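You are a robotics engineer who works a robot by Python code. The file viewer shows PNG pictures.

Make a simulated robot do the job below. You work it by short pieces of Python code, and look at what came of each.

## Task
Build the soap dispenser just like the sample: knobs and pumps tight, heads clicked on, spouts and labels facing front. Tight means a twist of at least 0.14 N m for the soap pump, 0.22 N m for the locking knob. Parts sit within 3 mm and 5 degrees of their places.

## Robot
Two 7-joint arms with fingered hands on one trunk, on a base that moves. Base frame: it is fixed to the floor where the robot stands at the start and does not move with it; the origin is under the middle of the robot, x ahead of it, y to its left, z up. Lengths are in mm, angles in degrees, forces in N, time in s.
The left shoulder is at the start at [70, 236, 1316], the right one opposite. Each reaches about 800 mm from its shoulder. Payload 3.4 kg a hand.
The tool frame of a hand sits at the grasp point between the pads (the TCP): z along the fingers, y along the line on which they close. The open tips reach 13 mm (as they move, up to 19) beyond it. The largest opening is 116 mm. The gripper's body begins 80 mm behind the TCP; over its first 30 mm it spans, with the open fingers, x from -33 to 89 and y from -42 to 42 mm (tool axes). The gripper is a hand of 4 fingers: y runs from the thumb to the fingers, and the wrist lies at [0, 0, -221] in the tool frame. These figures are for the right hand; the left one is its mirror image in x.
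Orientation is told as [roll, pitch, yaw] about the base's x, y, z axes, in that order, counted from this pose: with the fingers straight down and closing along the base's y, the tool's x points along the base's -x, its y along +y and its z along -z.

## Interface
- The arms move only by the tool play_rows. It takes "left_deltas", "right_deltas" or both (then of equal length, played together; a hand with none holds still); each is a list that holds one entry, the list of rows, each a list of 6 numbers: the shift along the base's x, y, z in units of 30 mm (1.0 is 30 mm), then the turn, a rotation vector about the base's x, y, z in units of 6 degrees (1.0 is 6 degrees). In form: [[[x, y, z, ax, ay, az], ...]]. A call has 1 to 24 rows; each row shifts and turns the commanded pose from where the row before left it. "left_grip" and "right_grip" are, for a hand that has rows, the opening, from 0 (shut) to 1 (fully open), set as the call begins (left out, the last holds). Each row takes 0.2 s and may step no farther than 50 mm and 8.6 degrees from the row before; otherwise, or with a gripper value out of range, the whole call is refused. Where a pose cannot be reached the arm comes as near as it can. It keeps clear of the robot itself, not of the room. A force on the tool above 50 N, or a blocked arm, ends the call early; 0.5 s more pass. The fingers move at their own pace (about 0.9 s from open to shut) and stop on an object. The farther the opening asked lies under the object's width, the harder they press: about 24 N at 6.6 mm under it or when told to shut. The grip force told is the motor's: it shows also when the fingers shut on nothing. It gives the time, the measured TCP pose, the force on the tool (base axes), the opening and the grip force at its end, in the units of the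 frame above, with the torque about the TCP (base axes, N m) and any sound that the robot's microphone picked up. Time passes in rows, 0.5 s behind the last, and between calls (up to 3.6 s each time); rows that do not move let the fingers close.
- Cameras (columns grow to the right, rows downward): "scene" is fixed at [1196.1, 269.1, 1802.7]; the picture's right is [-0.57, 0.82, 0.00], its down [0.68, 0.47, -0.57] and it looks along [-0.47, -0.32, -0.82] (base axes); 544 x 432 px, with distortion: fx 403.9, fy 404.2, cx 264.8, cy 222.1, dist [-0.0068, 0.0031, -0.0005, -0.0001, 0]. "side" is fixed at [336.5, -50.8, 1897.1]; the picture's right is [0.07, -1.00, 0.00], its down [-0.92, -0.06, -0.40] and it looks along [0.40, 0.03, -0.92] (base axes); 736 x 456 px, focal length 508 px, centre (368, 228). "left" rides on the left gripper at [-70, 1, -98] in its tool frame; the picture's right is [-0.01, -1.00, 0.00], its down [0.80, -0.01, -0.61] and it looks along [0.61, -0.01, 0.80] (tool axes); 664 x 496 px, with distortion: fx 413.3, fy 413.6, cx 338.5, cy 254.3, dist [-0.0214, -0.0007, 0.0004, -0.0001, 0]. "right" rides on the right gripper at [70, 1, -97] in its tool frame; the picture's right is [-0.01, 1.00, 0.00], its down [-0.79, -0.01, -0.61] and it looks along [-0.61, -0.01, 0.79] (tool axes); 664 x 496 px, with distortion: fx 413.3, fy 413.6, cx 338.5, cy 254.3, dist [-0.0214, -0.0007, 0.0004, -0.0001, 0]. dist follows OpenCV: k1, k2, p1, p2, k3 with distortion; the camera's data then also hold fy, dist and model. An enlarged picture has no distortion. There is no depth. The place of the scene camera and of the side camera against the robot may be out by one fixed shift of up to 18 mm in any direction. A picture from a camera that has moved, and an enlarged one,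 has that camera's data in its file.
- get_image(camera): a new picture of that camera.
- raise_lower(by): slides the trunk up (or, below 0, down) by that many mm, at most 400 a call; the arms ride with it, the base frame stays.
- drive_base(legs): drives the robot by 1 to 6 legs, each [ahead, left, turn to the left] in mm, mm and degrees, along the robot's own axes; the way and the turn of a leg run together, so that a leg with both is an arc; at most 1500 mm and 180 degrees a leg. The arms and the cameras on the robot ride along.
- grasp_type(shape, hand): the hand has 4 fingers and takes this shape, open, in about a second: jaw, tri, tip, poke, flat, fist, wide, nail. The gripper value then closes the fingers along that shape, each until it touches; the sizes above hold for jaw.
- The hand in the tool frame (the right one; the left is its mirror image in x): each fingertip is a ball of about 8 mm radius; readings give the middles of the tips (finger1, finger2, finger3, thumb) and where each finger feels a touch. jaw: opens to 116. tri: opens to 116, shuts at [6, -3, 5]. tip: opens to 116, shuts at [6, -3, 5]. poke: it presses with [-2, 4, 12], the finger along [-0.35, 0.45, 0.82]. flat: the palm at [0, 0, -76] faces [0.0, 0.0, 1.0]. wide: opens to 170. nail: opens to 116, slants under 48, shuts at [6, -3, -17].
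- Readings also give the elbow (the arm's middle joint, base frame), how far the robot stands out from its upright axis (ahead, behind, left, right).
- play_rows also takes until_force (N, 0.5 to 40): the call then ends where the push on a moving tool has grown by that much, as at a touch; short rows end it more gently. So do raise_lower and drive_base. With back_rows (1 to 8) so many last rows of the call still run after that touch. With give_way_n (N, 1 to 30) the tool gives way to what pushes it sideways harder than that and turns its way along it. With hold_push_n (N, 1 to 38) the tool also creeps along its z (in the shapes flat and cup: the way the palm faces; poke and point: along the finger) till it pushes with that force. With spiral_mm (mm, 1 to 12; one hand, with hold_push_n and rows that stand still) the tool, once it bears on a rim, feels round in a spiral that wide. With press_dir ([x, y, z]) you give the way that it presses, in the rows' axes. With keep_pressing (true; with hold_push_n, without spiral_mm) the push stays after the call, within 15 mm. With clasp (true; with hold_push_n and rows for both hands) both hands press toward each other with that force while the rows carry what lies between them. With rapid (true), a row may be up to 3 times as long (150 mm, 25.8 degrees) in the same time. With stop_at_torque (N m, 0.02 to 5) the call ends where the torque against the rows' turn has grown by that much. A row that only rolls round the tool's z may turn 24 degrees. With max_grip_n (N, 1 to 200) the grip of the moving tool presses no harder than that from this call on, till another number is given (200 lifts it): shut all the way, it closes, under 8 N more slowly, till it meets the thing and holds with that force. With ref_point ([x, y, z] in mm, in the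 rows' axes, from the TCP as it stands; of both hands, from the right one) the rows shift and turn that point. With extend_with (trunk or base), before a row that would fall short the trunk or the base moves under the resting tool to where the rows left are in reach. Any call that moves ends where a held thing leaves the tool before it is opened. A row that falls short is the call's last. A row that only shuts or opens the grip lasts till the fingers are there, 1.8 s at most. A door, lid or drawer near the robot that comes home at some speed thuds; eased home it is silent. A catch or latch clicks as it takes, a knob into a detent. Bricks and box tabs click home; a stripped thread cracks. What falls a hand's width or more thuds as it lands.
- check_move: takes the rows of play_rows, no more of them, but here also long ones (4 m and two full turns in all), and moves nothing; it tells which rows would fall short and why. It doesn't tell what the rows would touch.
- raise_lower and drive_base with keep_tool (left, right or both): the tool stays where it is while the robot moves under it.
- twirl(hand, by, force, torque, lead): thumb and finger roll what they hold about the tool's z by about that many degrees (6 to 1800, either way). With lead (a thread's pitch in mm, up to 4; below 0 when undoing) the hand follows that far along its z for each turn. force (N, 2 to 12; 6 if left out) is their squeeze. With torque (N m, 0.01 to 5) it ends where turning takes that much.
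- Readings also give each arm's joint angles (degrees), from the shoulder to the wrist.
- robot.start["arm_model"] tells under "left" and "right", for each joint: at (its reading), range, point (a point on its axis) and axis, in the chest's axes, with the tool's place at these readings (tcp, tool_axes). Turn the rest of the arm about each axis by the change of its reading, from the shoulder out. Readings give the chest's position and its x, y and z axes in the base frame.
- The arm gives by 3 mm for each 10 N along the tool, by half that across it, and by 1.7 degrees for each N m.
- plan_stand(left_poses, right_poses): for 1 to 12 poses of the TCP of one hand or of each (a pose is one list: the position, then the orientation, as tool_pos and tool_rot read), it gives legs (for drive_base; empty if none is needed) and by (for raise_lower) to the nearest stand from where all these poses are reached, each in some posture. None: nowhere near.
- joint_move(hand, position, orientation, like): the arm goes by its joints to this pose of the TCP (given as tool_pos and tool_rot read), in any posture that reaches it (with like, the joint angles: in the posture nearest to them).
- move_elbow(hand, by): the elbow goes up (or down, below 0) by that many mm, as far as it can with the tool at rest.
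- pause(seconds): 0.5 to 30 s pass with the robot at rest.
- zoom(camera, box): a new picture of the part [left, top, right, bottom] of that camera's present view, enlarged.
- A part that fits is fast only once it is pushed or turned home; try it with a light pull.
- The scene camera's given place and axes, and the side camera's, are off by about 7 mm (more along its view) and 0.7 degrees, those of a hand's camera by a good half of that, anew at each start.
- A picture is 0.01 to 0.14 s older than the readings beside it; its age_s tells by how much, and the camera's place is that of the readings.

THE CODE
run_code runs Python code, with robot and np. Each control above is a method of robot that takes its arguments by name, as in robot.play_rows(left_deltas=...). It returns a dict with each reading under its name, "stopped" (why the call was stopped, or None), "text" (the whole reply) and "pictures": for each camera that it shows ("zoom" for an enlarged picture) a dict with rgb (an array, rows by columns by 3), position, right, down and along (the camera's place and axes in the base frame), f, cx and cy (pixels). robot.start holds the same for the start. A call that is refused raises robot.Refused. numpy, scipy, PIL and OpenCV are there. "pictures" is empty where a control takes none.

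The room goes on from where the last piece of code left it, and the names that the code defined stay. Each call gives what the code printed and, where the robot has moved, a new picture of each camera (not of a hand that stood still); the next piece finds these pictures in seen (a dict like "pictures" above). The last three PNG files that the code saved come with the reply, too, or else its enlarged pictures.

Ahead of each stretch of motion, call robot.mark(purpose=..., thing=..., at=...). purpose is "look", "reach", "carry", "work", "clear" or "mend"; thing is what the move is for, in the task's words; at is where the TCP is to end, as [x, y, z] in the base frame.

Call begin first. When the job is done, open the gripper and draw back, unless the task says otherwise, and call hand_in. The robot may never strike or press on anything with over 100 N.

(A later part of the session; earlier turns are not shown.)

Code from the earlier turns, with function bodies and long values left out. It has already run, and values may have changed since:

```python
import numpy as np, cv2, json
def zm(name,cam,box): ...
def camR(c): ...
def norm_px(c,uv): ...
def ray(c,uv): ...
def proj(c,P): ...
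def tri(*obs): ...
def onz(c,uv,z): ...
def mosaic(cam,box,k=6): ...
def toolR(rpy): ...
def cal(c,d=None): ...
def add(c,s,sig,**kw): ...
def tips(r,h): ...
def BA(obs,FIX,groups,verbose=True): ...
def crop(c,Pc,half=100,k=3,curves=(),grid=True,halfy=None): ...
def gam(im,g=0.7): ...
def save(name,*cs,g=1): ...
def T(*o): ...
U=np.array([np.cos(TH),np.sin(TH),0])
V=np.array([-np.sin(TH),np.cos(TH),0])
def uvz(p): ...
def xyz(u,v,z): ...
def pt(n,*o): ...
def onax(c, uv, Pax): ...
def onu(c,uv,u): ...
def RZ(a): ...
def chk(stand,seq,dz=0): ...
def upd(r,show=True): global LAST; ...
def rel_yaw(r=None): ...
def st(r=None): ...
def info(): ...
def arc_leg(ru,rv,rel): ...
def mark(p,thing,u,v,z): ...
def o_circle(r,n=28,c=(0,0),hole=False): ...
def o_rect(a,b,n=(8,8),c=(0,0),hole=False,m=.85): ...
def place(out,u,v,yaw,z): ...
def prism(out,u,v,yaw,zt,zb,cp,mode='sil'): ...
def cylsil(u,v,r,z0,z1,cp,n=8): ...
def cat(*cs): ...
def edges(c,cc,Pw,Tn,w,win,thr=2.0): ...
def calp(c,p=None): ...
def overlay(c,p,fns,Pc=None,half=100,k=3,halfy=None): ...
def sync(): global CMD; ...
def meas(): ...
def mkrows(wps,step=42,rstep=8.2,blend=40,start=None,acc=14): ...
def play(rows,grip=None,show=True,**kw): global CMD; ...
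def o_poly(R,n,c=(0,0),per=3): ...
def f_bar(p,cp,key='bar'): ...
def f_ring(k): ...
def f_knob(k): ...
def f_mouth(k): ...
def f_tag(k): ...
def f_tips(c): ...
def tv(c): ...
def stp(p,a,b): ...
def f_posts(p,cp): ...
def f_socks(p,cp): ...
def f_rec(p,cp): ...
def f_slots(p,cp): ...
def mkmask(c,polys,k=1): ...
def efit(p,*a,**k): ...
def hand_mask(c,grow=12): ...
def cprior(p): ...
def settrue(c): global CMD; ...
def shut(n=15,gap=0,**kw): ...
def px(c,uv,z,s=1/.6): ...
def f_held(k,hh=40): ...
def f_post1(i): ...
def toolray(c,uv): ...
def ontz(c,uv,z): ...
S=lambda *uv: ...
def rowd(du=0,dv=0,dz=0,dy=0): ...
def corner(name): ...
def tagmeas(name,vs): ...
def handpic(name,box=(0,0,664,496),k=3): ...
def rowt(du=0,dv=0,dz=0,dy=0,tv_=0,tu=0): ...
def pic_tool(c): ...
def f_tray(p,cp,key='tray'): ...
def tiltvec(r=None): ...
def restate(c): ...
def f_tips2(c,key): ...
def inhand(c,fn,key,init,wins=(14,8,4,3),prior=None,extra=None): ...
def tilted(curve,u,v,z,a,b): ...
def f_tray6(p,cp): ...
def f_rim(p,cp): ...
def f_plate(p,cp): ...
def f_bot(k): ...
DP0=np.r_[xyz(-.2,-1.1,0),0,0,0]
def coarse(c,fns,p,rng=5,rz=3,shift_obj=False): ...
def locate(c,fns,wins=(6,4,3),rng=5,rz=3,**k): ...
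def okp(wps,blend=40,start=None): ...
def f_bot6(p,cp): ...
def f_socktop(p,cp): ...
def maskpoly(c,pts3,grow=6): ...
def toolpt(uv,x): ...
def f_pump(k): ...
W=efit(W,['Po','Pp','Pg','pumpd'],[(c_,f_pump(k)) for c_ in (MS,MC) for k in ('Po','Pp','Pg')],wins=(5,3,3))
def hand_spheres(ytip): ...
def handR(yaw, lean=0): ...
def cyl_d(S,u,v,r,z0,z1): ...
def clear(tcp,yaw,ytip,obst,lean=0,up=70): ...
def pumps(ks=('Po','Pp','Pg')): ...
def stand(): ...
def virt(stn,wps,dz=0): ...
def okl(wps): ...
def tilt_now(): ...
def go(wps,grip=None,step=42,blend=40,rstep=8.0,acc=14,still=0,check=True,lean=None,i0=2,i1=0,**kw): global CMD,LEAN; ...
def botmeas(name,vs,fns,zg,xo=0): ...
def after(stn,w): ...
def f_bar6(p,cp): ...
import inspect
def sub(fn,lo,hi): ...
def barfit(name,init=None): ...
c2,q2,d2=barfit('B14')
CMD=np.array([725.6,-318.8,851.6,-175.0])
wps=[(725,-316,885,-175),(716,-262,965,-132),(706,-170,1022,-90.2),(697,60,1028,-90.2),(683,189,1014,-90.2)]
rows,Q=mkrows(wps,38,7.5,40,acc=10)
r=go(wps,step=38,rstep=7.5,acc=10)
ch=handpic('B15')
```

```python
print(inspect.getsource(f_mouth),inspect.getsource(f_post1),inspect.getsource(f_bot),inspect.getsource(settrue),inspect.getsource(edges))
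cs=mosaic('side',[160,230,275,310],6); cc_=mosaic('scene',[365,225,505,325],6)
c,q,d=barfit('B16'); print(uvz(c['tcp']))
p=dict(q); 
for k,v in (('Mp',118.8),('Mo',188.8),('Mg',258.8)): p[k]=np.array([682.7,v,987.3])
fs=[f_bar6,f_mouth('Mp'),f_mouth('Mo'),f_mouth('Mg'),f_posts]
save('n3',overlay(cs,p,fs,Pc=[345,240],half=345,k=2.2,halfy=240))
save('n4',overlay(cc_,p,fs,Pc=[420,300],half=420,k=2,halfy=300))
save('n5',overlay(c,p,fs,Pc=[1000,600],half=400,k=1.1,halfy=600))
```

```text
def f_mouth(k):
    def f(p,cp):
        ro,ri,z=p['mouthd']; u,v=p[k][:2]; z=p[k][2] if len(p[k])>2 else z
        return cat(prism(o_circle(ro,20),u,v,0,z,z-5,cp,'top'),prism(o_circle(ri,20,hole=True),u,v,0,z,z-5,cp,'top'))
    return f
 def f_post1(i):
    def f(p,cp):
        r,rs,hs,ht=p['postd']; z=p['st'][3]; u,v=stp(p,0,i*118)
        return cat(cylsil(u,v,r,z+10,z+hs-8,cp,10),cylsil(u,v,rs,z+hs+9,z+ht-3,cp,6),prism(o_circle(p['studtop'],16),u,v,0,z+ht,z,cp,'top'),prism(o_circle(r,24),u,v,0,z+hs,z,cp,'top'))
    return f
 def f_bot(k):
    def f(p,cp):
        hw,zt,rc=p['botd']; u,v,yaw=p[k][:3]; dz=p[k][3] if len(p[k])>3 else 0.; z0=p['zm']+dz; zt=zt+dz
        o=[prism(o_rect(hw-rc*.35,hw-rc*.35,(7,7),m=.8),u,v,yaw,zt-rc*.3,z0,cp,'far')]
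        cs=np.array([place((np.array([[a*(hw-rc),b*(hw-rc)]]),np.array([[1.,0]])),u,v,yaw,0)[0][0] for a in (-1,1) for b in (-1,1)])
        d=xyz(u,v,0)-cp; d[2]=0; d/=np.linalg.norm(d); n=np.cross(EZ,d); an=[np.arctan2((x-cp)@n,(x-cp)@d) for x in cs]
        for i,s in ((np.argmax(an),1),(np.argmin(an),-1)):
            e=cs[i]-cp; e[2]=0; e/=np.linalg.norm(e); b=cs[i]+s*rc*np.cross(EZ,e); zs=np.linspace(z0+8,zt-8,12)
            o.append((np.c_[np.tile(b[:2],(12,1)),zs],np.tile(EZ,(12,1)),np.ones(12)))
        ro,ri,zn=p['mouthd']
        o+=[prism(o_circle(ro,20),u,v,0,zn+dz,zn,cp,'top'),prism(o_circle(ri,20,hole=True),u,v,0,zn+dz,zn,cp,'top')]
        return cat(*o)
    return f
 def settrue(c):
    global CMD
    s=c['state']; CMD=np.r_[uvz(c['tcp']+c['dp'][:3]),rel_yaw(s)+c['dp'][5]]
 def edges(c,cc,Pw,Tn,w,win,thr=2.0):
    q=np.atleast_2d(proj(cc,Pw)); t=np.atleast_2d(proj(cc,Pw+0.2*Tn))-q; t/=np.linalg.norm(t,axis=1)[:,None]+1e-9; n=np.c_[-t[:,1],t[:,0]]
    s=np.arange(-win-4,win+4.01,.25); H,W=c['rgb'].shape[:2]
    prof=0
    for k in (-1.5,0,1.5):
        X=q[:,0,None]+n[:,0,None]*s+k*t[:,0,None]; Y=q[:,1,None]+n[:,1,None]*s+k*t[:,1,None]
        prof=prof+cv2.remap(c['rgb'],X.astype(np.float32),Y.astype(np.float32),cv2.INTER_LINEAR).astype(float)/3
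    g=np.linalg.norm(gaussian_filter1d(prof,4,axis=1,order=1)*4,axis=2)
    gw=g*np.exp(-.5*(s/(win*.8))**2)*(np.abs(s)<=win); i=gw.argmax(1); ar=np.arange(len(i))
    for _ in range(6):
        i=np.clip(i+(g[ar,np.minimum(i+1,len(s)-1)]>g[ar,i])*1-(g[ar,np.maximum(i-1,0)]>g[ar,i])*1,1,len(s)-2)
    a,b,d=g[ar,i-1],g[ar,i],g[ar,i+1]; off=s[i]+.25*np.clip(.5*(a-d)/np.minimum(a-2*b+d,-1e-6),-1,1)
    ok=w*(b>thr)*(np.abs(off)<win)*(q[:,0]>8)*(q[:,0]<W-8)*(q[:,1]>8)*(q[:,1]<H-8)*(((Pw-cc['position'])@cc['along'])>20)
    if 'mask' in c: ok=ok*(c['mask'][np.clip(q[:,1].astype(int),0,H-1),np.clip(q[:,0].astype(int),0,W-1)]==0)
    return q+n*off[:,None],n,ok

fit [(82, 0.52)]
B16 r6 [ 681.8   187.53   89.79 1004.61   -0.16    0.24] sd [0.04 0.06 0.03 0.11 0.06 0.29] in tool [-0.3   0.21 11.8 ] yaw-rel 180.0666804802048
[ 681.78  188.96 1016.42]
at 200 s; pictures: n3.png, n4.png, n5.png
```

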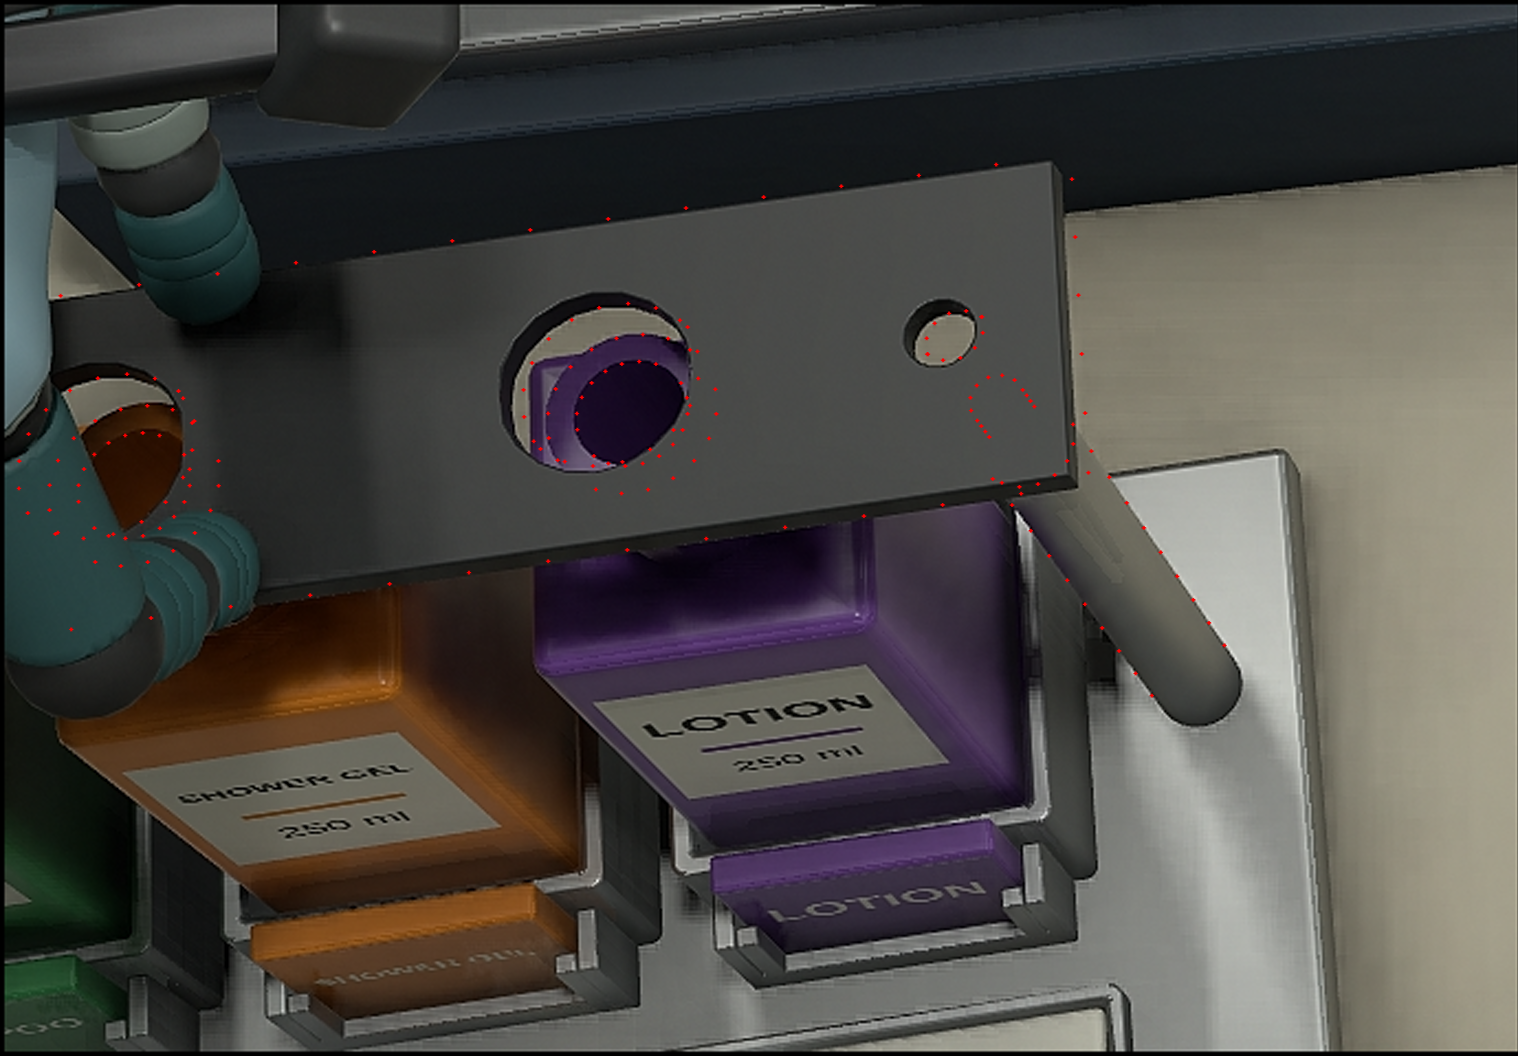

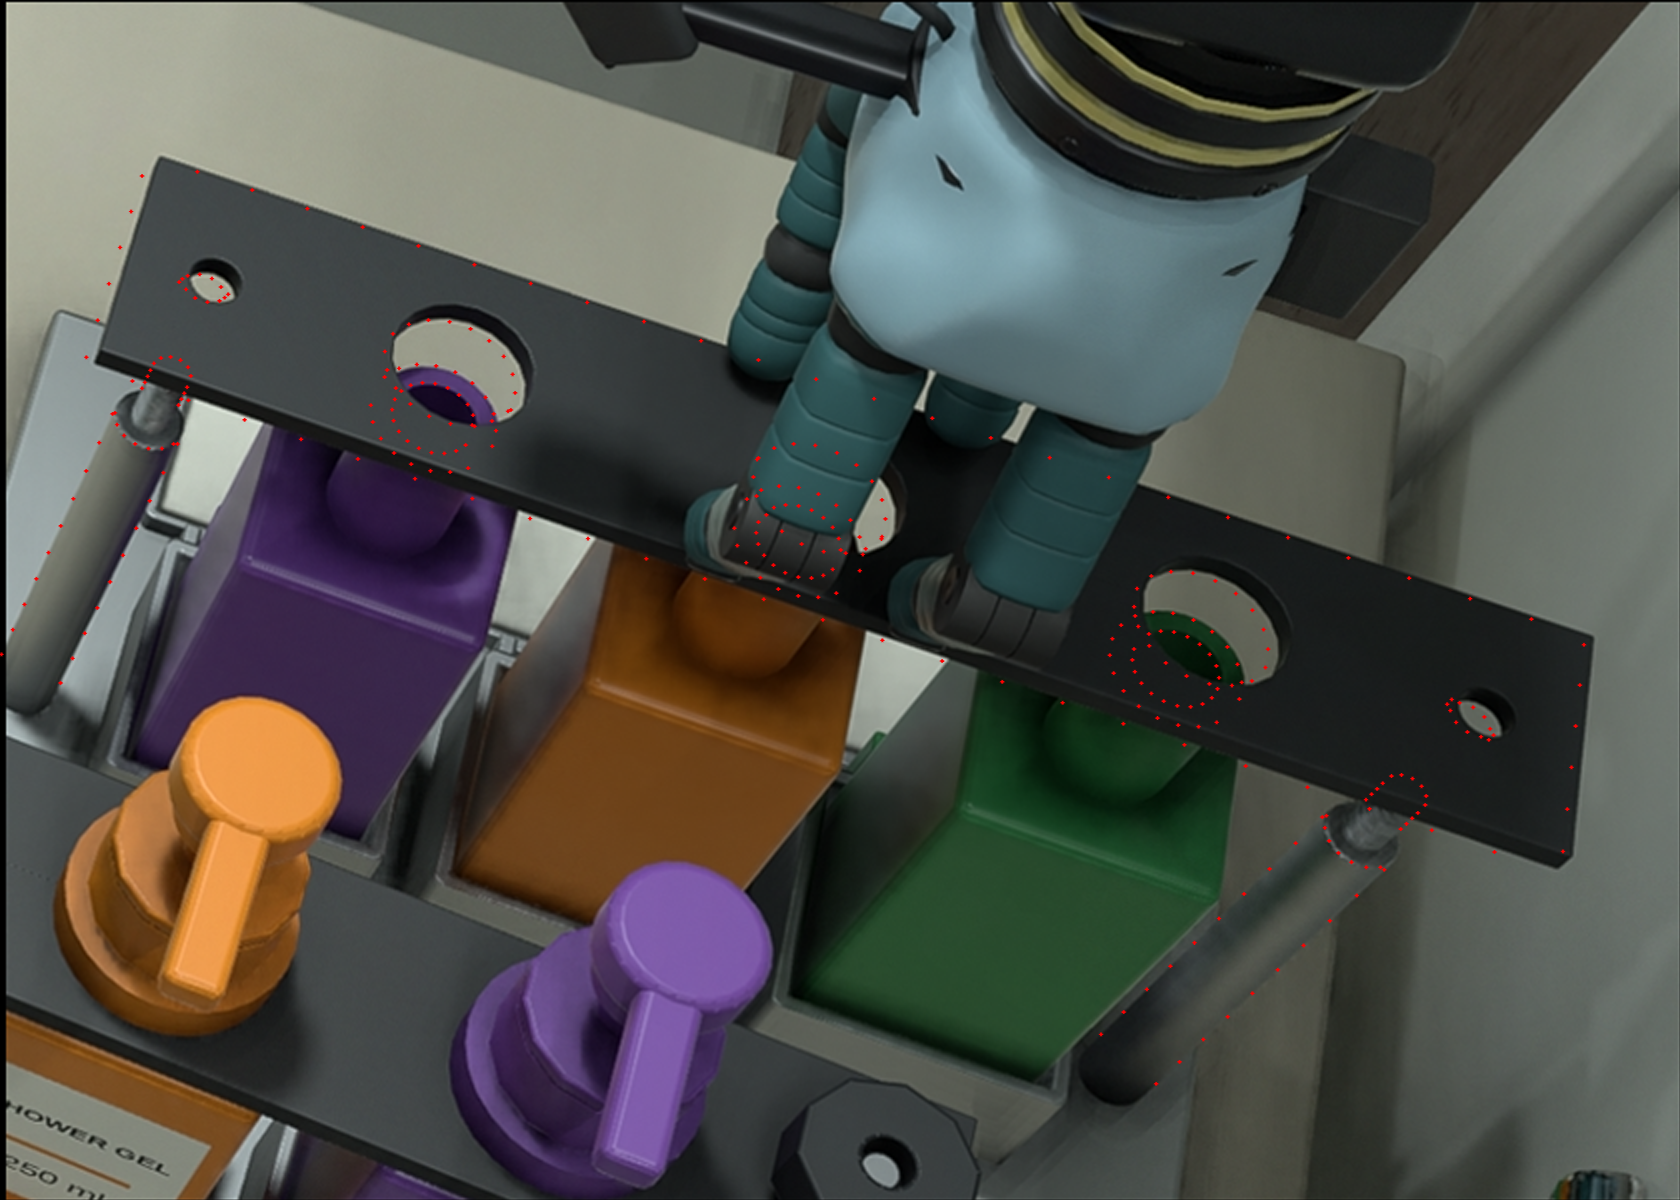

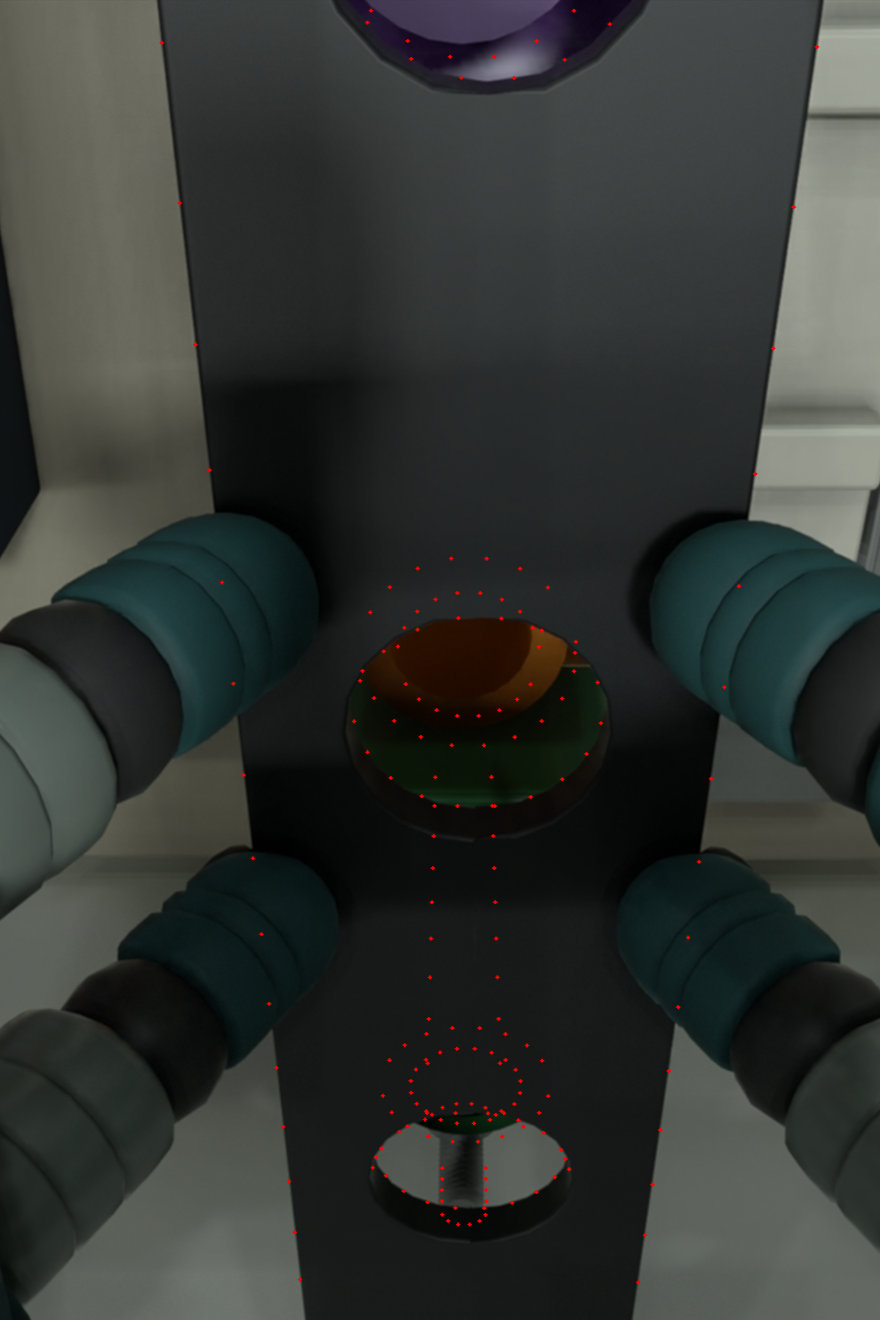

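```python
def through(fn):
    # only points seen through a big hole of the bar
    def g(p,cp):
        P,Tn,w=fn(p,cp); u,v,yaw,z=p['r6'][:4]; ok=np.ones(len(P),bool); th=np.radians(yaw)
        for zz in (z,z-5):
            X=P+(cp-P)*((zz-P[:,2])/(cp[2]-P[:,2]))[:,None]; a=X@U-u; b=X@V-v
            l=a*np.cos(th)+b*np.sin(th); m=-a*np.sin(th)+b*np.cos(th)
            ok&=(np.min([np.hypot(l-s,m) for s in (-70,0,70)],axis=0)<11.6)|(np.abs(m)>25.5)
        return P,Tn,w*ok
    return g
def vsub(fn,*rs):
    def g(p,cp):
        P,Tn,w=fn(p,cp); vv=P@V; return P,Tn,w*np.any([(vv>lo)&(vv<hi) for lo,hi in rs],axis=0)
    return g
def f_mouthN(k,n=48):
    def f(p,cp):
        ro,ri,z=p['mouthd']; u,v,z=p[k][:3]
        return cat(prism(o_circle(ro,n),u,v,0,z,z-5,cp,'top'),prism(o_circle(ri,n,hole=True),u,v,0,z,z-5,cp,'top'))
    return f
p['r6']=q['r6']+[0.3,2,0,0,0,0]; p['dp_B16']=DP0+np.r_[xyz(.5,2,0),0,0,0]
it=[(cs,vsub(f_bar6,(0,150))),(cc_,vsub(f_bar6,(0,150),(238,400))),(c,f_bar6),
    (cs,through(f_mouthN('Mp'))),(cs,through(vsub(f_mouthN('Mo'),(170,192)))),(cc_,through(f_mouthN('Mp'))),(cc_,through(f_mouthN('Mg'))),
    (c,through(f_mouthN('Mp'))),(c,through(f_mouthN('Mo'))),(c,through(f_mouthN('Mg')))]
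nom={k:np.array([682.7,v,987.3]) for k,v in (('Mp',118.8),('Mo',188.8),('Mg',258.8))}
q3=efit(p,['r6','dp_B16','Mp','Mo','Mg'],it,wins=(10,6,4,3),prior=lambda p:[(p['dp_B16']-DP0)/np.array([2,2,2,.2,.2,.2])]+[(p[k]-nom[k])/np.array([1.2,1.2,.4]) for k in nom],thr=.8)
for k in ['r6','dp_B16','Mp','Mo','Mg']: print(k,q3[k],q3['_sd'][k])
c['dp']=q3['dp_B16'].copy(); settrue(c); print(CMD)
save('n5',overlay(c,q3,fs,Pc=[1000,600],half=400,k=1.1,halfy=600),overlay(cs,q3,fs,Pc=[230,200],half=230,k=2.2,halfy=140))
```

```text
fit [(53, 0.28), (104, 0.19), (83, 0.54), (40, 0.15), (13, 0.26), (29, 0.15), (30, 0.17), (8, 0.13), (36, 0.17), (8, 0.1)]
r6 [ 681.24  188.96   89.76 1005.06   -0.08    0.22] [0.09 0.07 0.06 0.13 0.07 0.24]
dp_B16 [-0.81  0.16  0.45  0.07  0.   -0.03] [0.11 0.08 0.17 0.09 0.17 0.06]
Mp [682.97 119.18 987.26] [0.07 0.08 0.14]
Mo [683.11 188.12 987.31] [0.1  0.21 0.28]
Mg [682.19 259.28 987.24] [0.21 0.22 0.27]
[ 681.02  189.28 1016.87  -90.37]
at 200 s; pictures: n5.png
```

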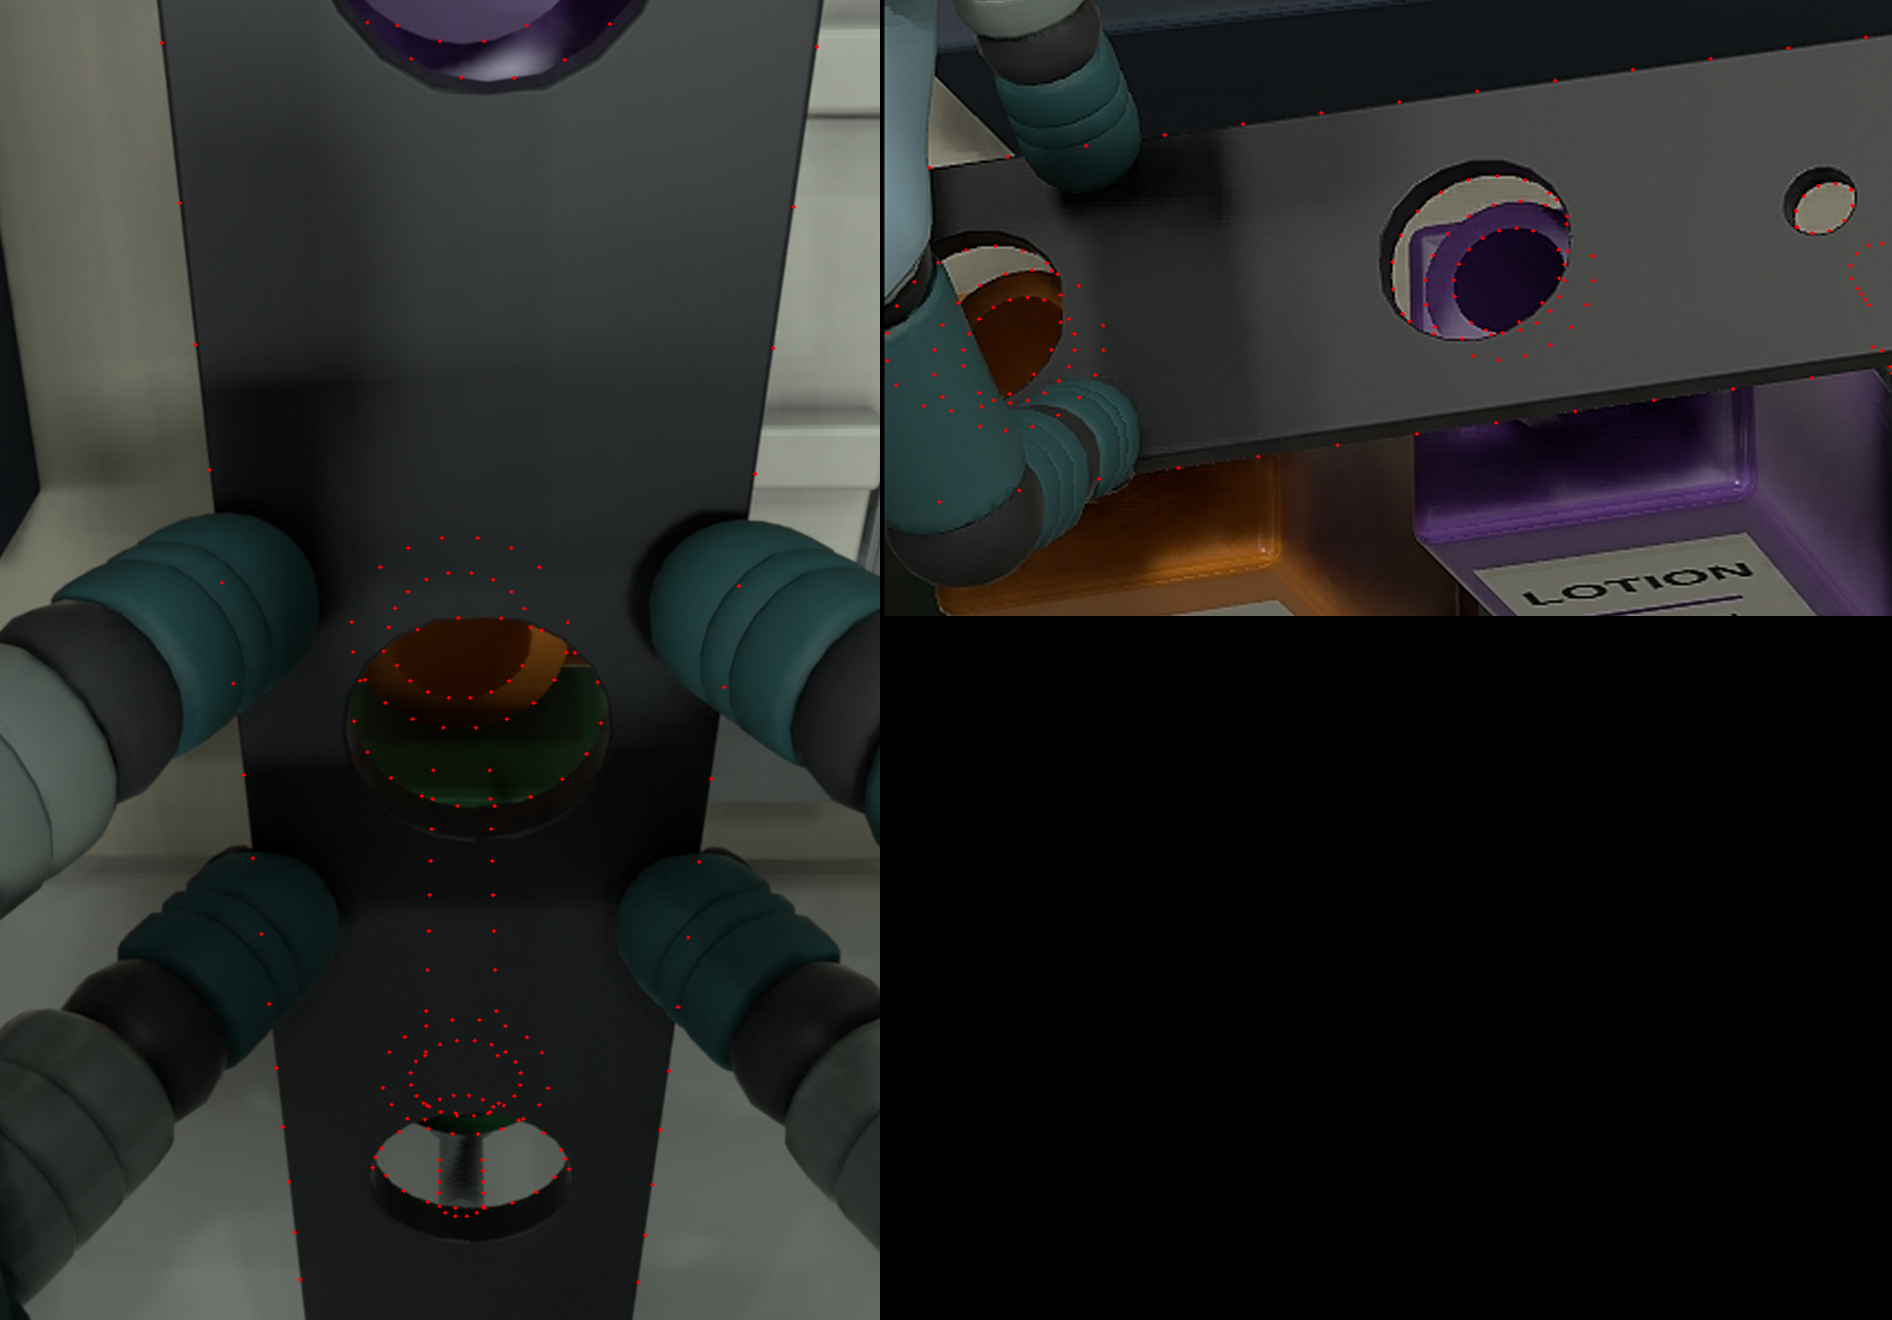

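```python
for k in ('Mp','Mo','Mg'): W[k]=q3[k].copy()
W['r6']=q3['r6'].copy()
mark('carry','bar',682.7,188.8,971)
r=play([rowd(.8,-.1,-4,.2),rowd(.7,-.1,-3.5,.2),[0.]*6,[0.]*6])
def barworld(name,dz):
    global cs,cc_,c
    cs=mosaic('side',[160,230,275,310],6); cc_=mosaic('scene',[365,225,505,325],6)
    p=dict(W); p['r6']=W['r6']+dz; p0=p['r6'].copy()
    q=efit(p,['r6'],[(cs,vsub(f_bar6,(0,150))),(cc_,vsub(f_bar6,(0,150),(238,400)))],wins=(12,7,4,3),prior=lambda p:[(p['r6']-p0)/np.array([3,3,1,3,.5,.5])],thr=.8)
    print(q['r6'],q['_sd']['r6']); W['r6']=q['r6'].copy(); return q
q4=barworld('x',[1.5,-.2,.4,-7.5,0,0])
save('n4',overlay(cc_,q4,fs,Pc=[420,300],half=420,k=1.6,halfy=200))
```

```text
t 201.5 uvz [ 683.08  187.   1007.7 ] rot [-0.1, -0.1, -77.4] yaw -89.8 F [-0.6, 0.2, -0.9] M [0.03, -0.02, 0.0] gap 32.5 gf 10.1 stopped None
    left_mean force: [0.19, 0.05, -0.85] | left_touch: [[-18.8, 24.1, 12.2], [18.2, 23.7, 14.1], [18.5, -23.8, 12.6], [-17.8, -24.1, 11.8]] | left joints allow a turn about the tool's z of: [160.0, -180.0]
fit [(55, 0.29), (105, 0.17)]
[682.44 187.47  90.29 997.29  -0.11   0.34] [0.11 0.08 0.07 0.17 0.09 0.28]
at 202 s; pictures: scene, left, side, n4.png
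```

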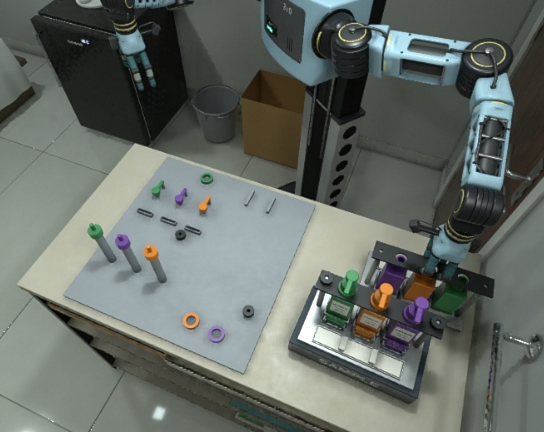

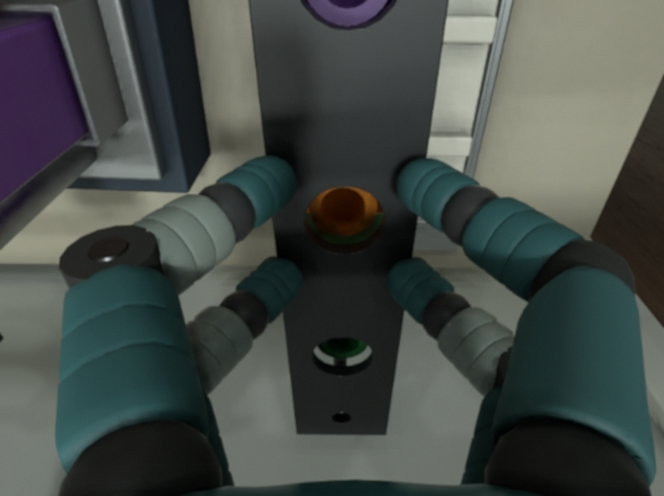

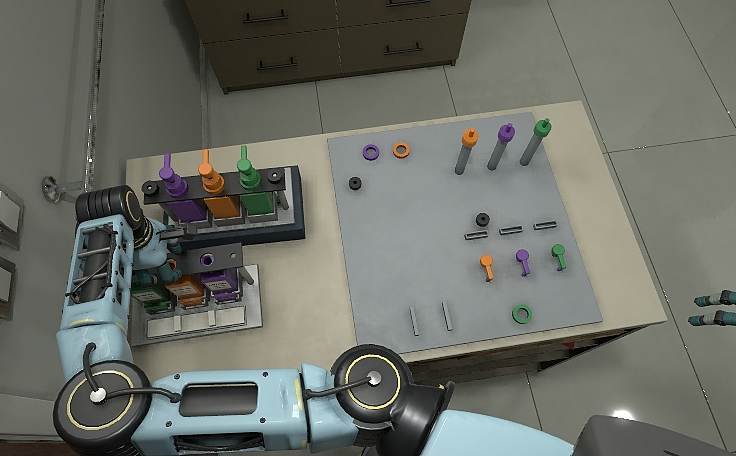

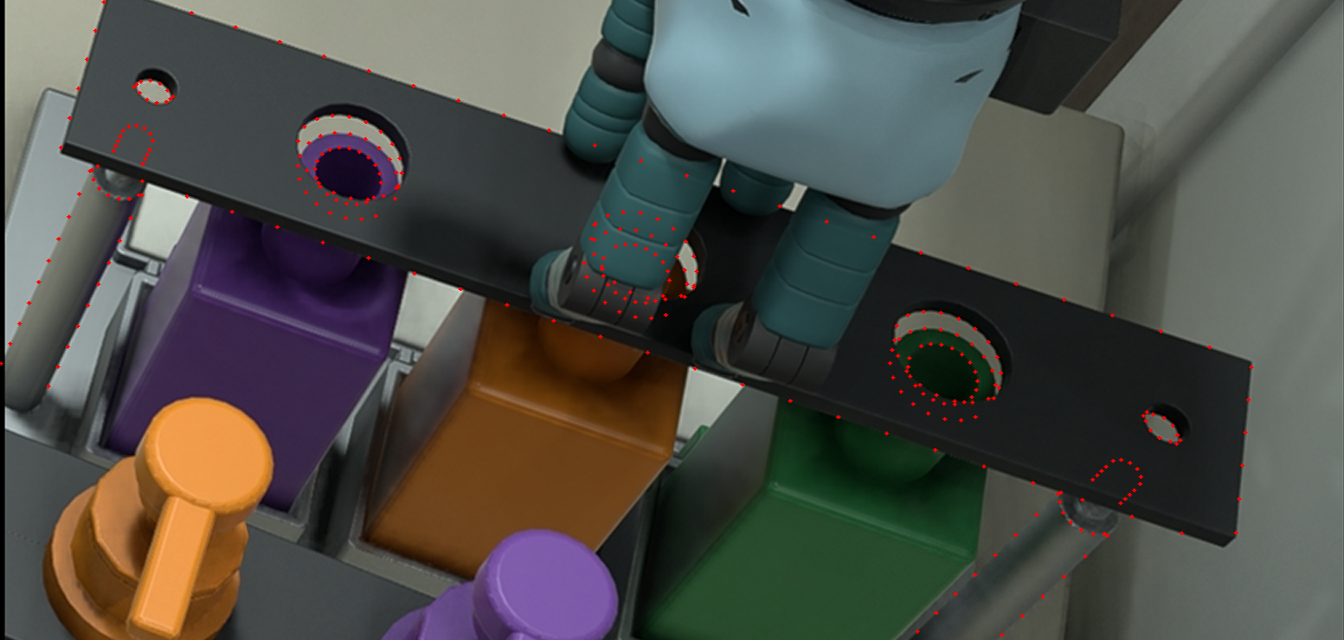

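```python
r=play([rowd(.3,1.4,-1.8,-.05),rowd(0,0,-1.4,0),[0.]*6])
q4=barworld('x',[.3,1.3,0,-3.2,0,0])
```

```text
t 202.6 uvz [ 683.17  191.18 1003.8 ] rot [0.0, -0.2, -77.4] yaw -89.8 F [0.4, 0.8, 0.3] M [0.01, -0.03, -0.01] gap 32.5 gf 10.3 stopped None
    left_touch: [[-18.8, 23.9, 12.1], [17.5, 23.7, 12.9], [19.1, -23.6, 13.2], [-18.1, -24.9, 12.1]] | left joints allow a turn about the tool's z of: [160.0, -180.0]
fit [(54, 0.27), (105, 0.21)]
[683.1  190.07  90.31 992.8   -0.18   0.39] [0.12 0.08 0.07 0.17 0.09 0.29]
at 203 s; pictures: scene, left, side, 1023_zoom.png, 1024_zoom.png, 1025_zoom.png
```

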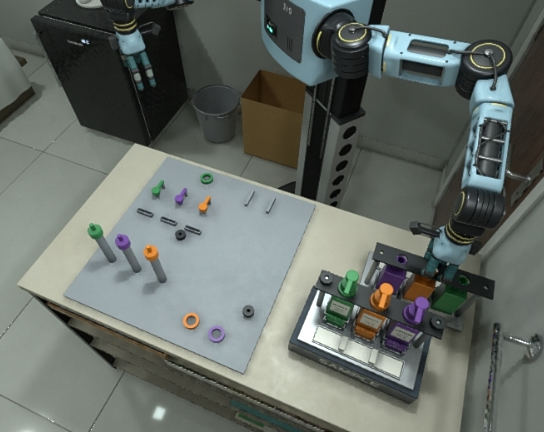

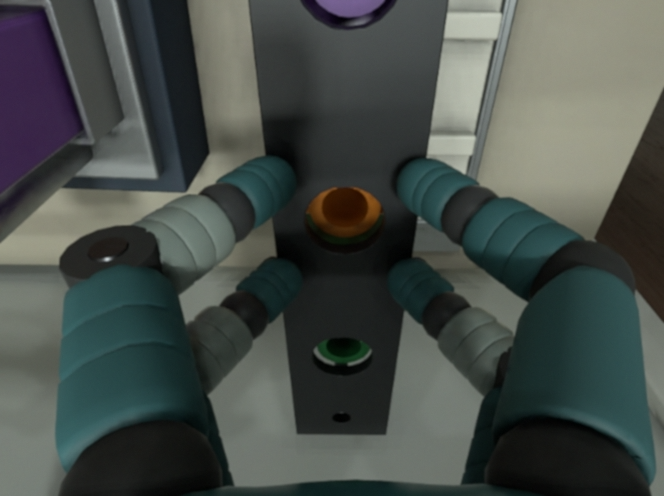

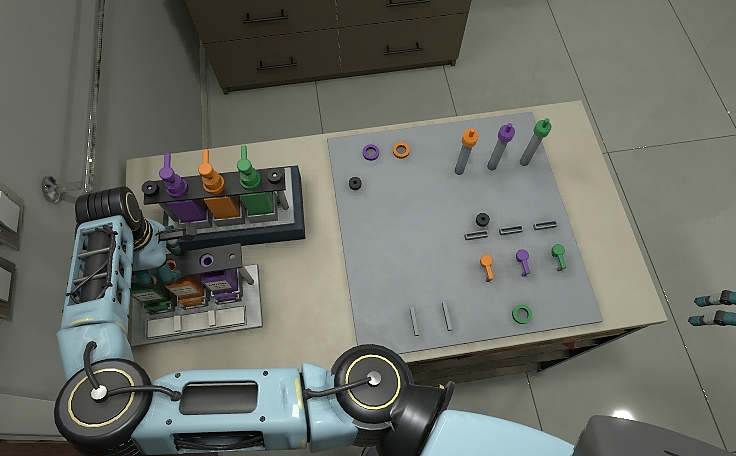

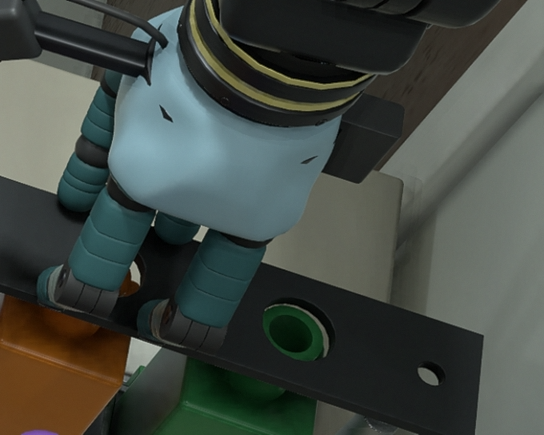

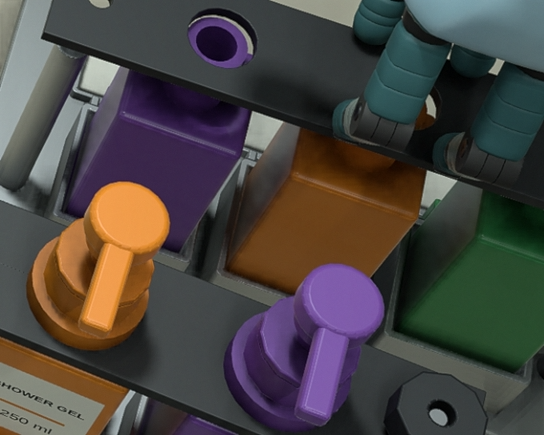

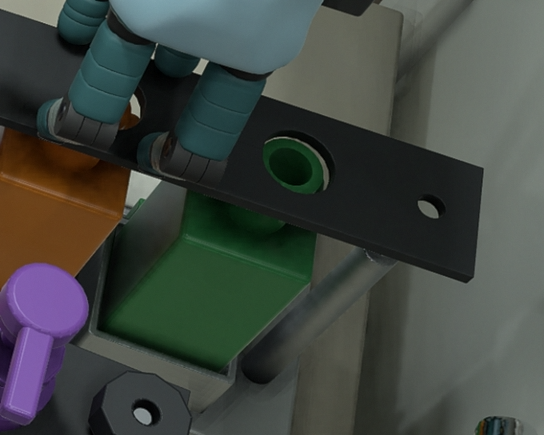

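```python
r=play([rowd(-.2,-.4,0,-.05),rowd(0,0,-.5),rowd(0,0,-.7),rowd(0,0,-1),rowd(0,0,-1.3),rowd(0,0,-2),rowd(0,0,-3),rowd(0,0,-3),[0.]*6],until_force=1.6)
print(r['left_fingertips'])
q4=barworld('x',[-.3,-1.3,0,-11 if not r['stopped'] else -1,0,0])
save('n4',overlay(cc_,q4,[f_bar6],Pc=[420,300],half=420,k=1.6,halfy=200))
```

```text
t 203.9 uvz [ 685.38  189.57 1003.  ] rot [-0.1, -0.2, -77.4] yaw -89.8 F [-0.3, -0.6, -0.3] M [-0.01, -0.01, -0.01] gap 32.7 gf 9.5 stopped stopped in row 4 (left hand): the force on the tool changed by as much as was asked; the commanded pose now lies on the row's line, as far along as the tool got
    left_touch: [[-18.5, 23.5, 12.7], [18.0, 24.4, 12.9], [18.5, -23.5, 12.9], [-17.8, -23.6, 11.7]] | left joints allow a turn about the tool's z of: [160.0, -180.0] | stopped in row 4 (left hand): the force on the tool changed by as much as was asked; the commanded pose now lies on the row's line, as far along as the tool got
[[-19.5, 21.5, 4.0], [19.4, 21.2, 4.0], [19.0, -22.6, 4.3], [-18.4, -23.1, 4.0]]
fit [(52, 0.25), (105, 0.22)]
[683.82 189.32  90.29 992.15  -0.18   0.46] [0.12 0.09 0.07 0.18 0.09 0.29]
at 204 s; pictures: scene, side, n4.png
```

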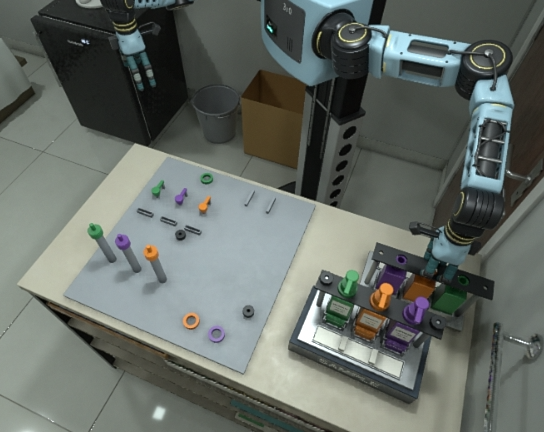

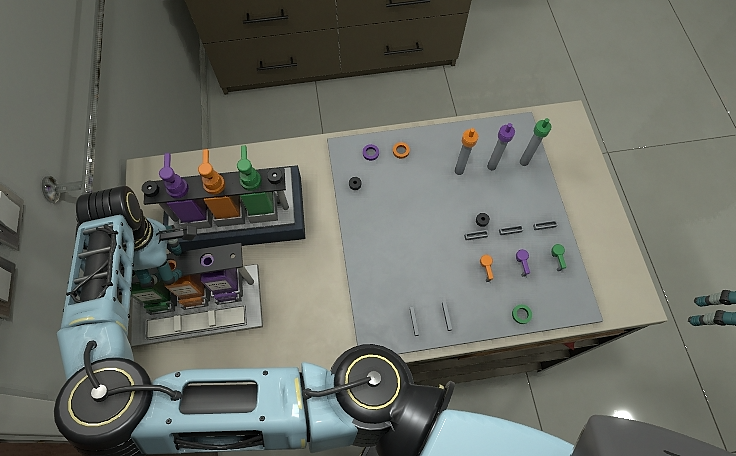

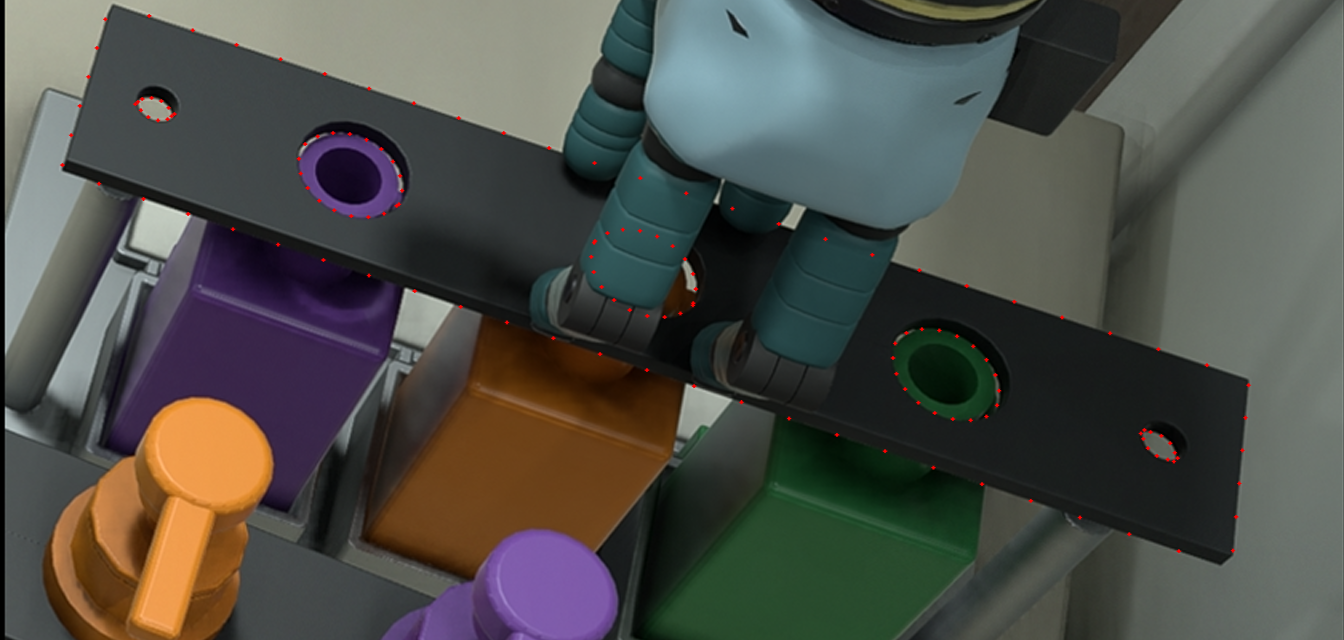

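```python
r=play([rowd(-.9,-.4,0.2,-.05),[0.]*6,rowd(0,0,-.6),rowd(0,0,-.8),rowd(0,0,-1),rowd(0,0,-1.5),rowd(0,0,-2),rowd(0,0,-3),rowd(0,0,-3),[0.]*6],until_force=2.2)
print(r['left_fingertips'])
q4=barworld('x',[-1,-.5,0,-11.7 if not r['stopped'] else -.5,0,0])
save('n4',overlay(cc_,q4,[f_bar6],Pc=[420,300],half=420,k=1.6,halfy=200))
```

```text
t 206.1 uvz [683.65 189.64 992.7 ] rot [-0.1, -0.1, -77.4] yaw -89.8 F [-0.7, -0.2, -0.3] M [0.01, 0.01, 0.0] gap 32.7 gf 9.7 stopped None
    left_touch: [[-19.1, 24.1, 13.3], [18.6, 23.9, 13.2], [19.3, -23.8, 13.0], [-18.0, -23.5, 12.3]] | left joints allow a turn about the tool's z of: [160.0, -180.0]
[[-19.5, 21.5, 4.0], [19.4, 21.2, 4.0], [19.0, -22.6, 4.3], [-18.4, -23.1, 4.0]]
fit [(50, 0.34), (96, 0.24)]
[682.96 189.1   90.31 982.32  -0.15   0.48] [0.13 0.09 0.07 0.19 0.1  0.31]
at 206 s; pictures: scene, left, side, n4.png
```

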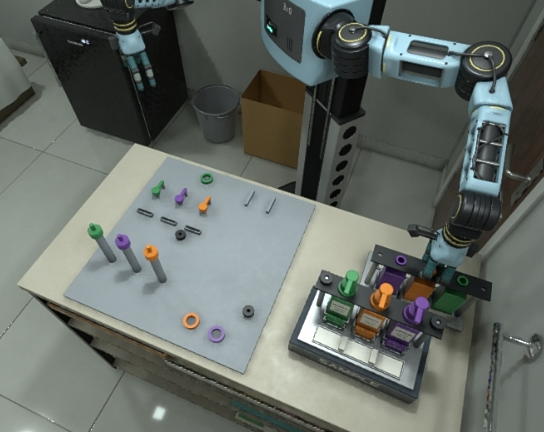

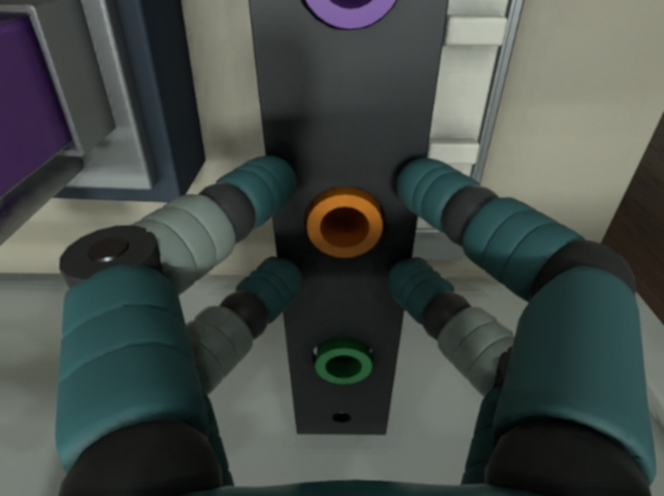

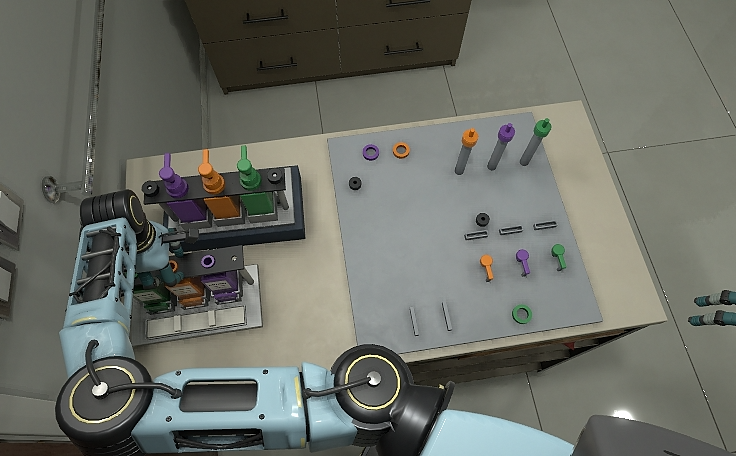

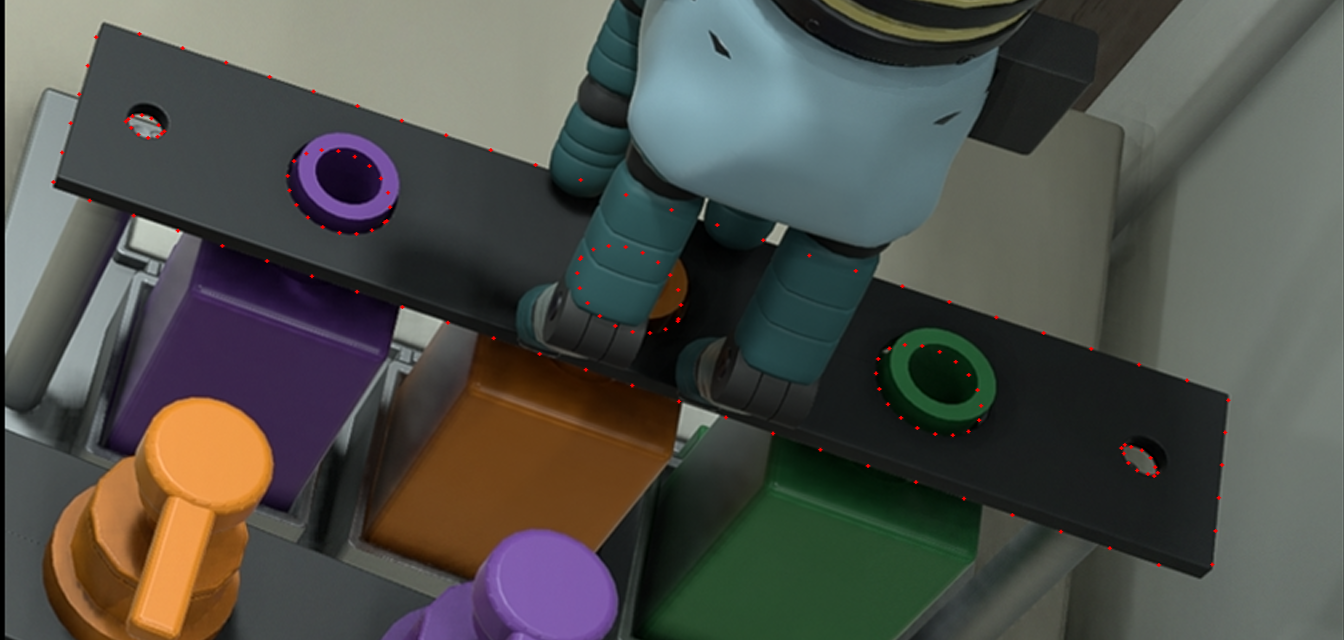

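```python
r=play([rowd(-.2,-.2,-2,-.3),rowd(0,0,-2),rowd(0,0,-1.3),rowd(0,0,-1.3),rowd(0,0,-2),rowd(0,0,-3.5),rowd(0,0,-4),rowd(0,0,-3.5),rowd(0,0,-2),rowd(0,0,-1.3),rowd(0,0,-1),rowd(0,0,-.7)],until_force=2.6)
print(r['left_fingertips'])
q4=barworld('x',[-.2,-.2,-.3,meas()[2]-992.7-.5,0,0])
save('n4',overlay(cc_,q4,[f_bar6],Pc=[420,300],half=420,k=1.6,halfy=200))
```

```text
t 208.8 uvz [683.79 189.3  970.1 ] rot [-0.1, -0.1, -78.0] yaw -90.4 F [-0.2, -0.6, 0.7] M [0.03, 0.01, -0.01] gap 32.7 gf 10.4 stopped stopped in row 11 (left hand): the force on the tool changed by as much as was asked; the commanded pose now lies on the row's line, as far along as the tool got
    left_touch: [[-19.7, 24.4, 13.5], [18.4, 23.3, 13.5], [18.6, -23.9, 13.3], [-18.0, -23.8, 11.8]] | left joints allow a turn about the tool's z of: [160.0, -180.0] | stopped in row 11 (left hand): the force on the tool changed by as much as was asked; the commanded pose now lies on the row's line, as far along as the tool got
[[-19.5, 21.5, 4.0], [19.4, 21.2, 4.0], [19.0, -22.6, 4.3], [-18.4, -23.1, 4.0]]
fit [(50, 0.52), (95, 0.34)]
[682.56 189.04  89.84 959.37  -0.05   0.44] [0.14 0.11 0.09 0.22 0.12 0.32]
at 209 s; pictures: scene, left, side, n4.png
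```

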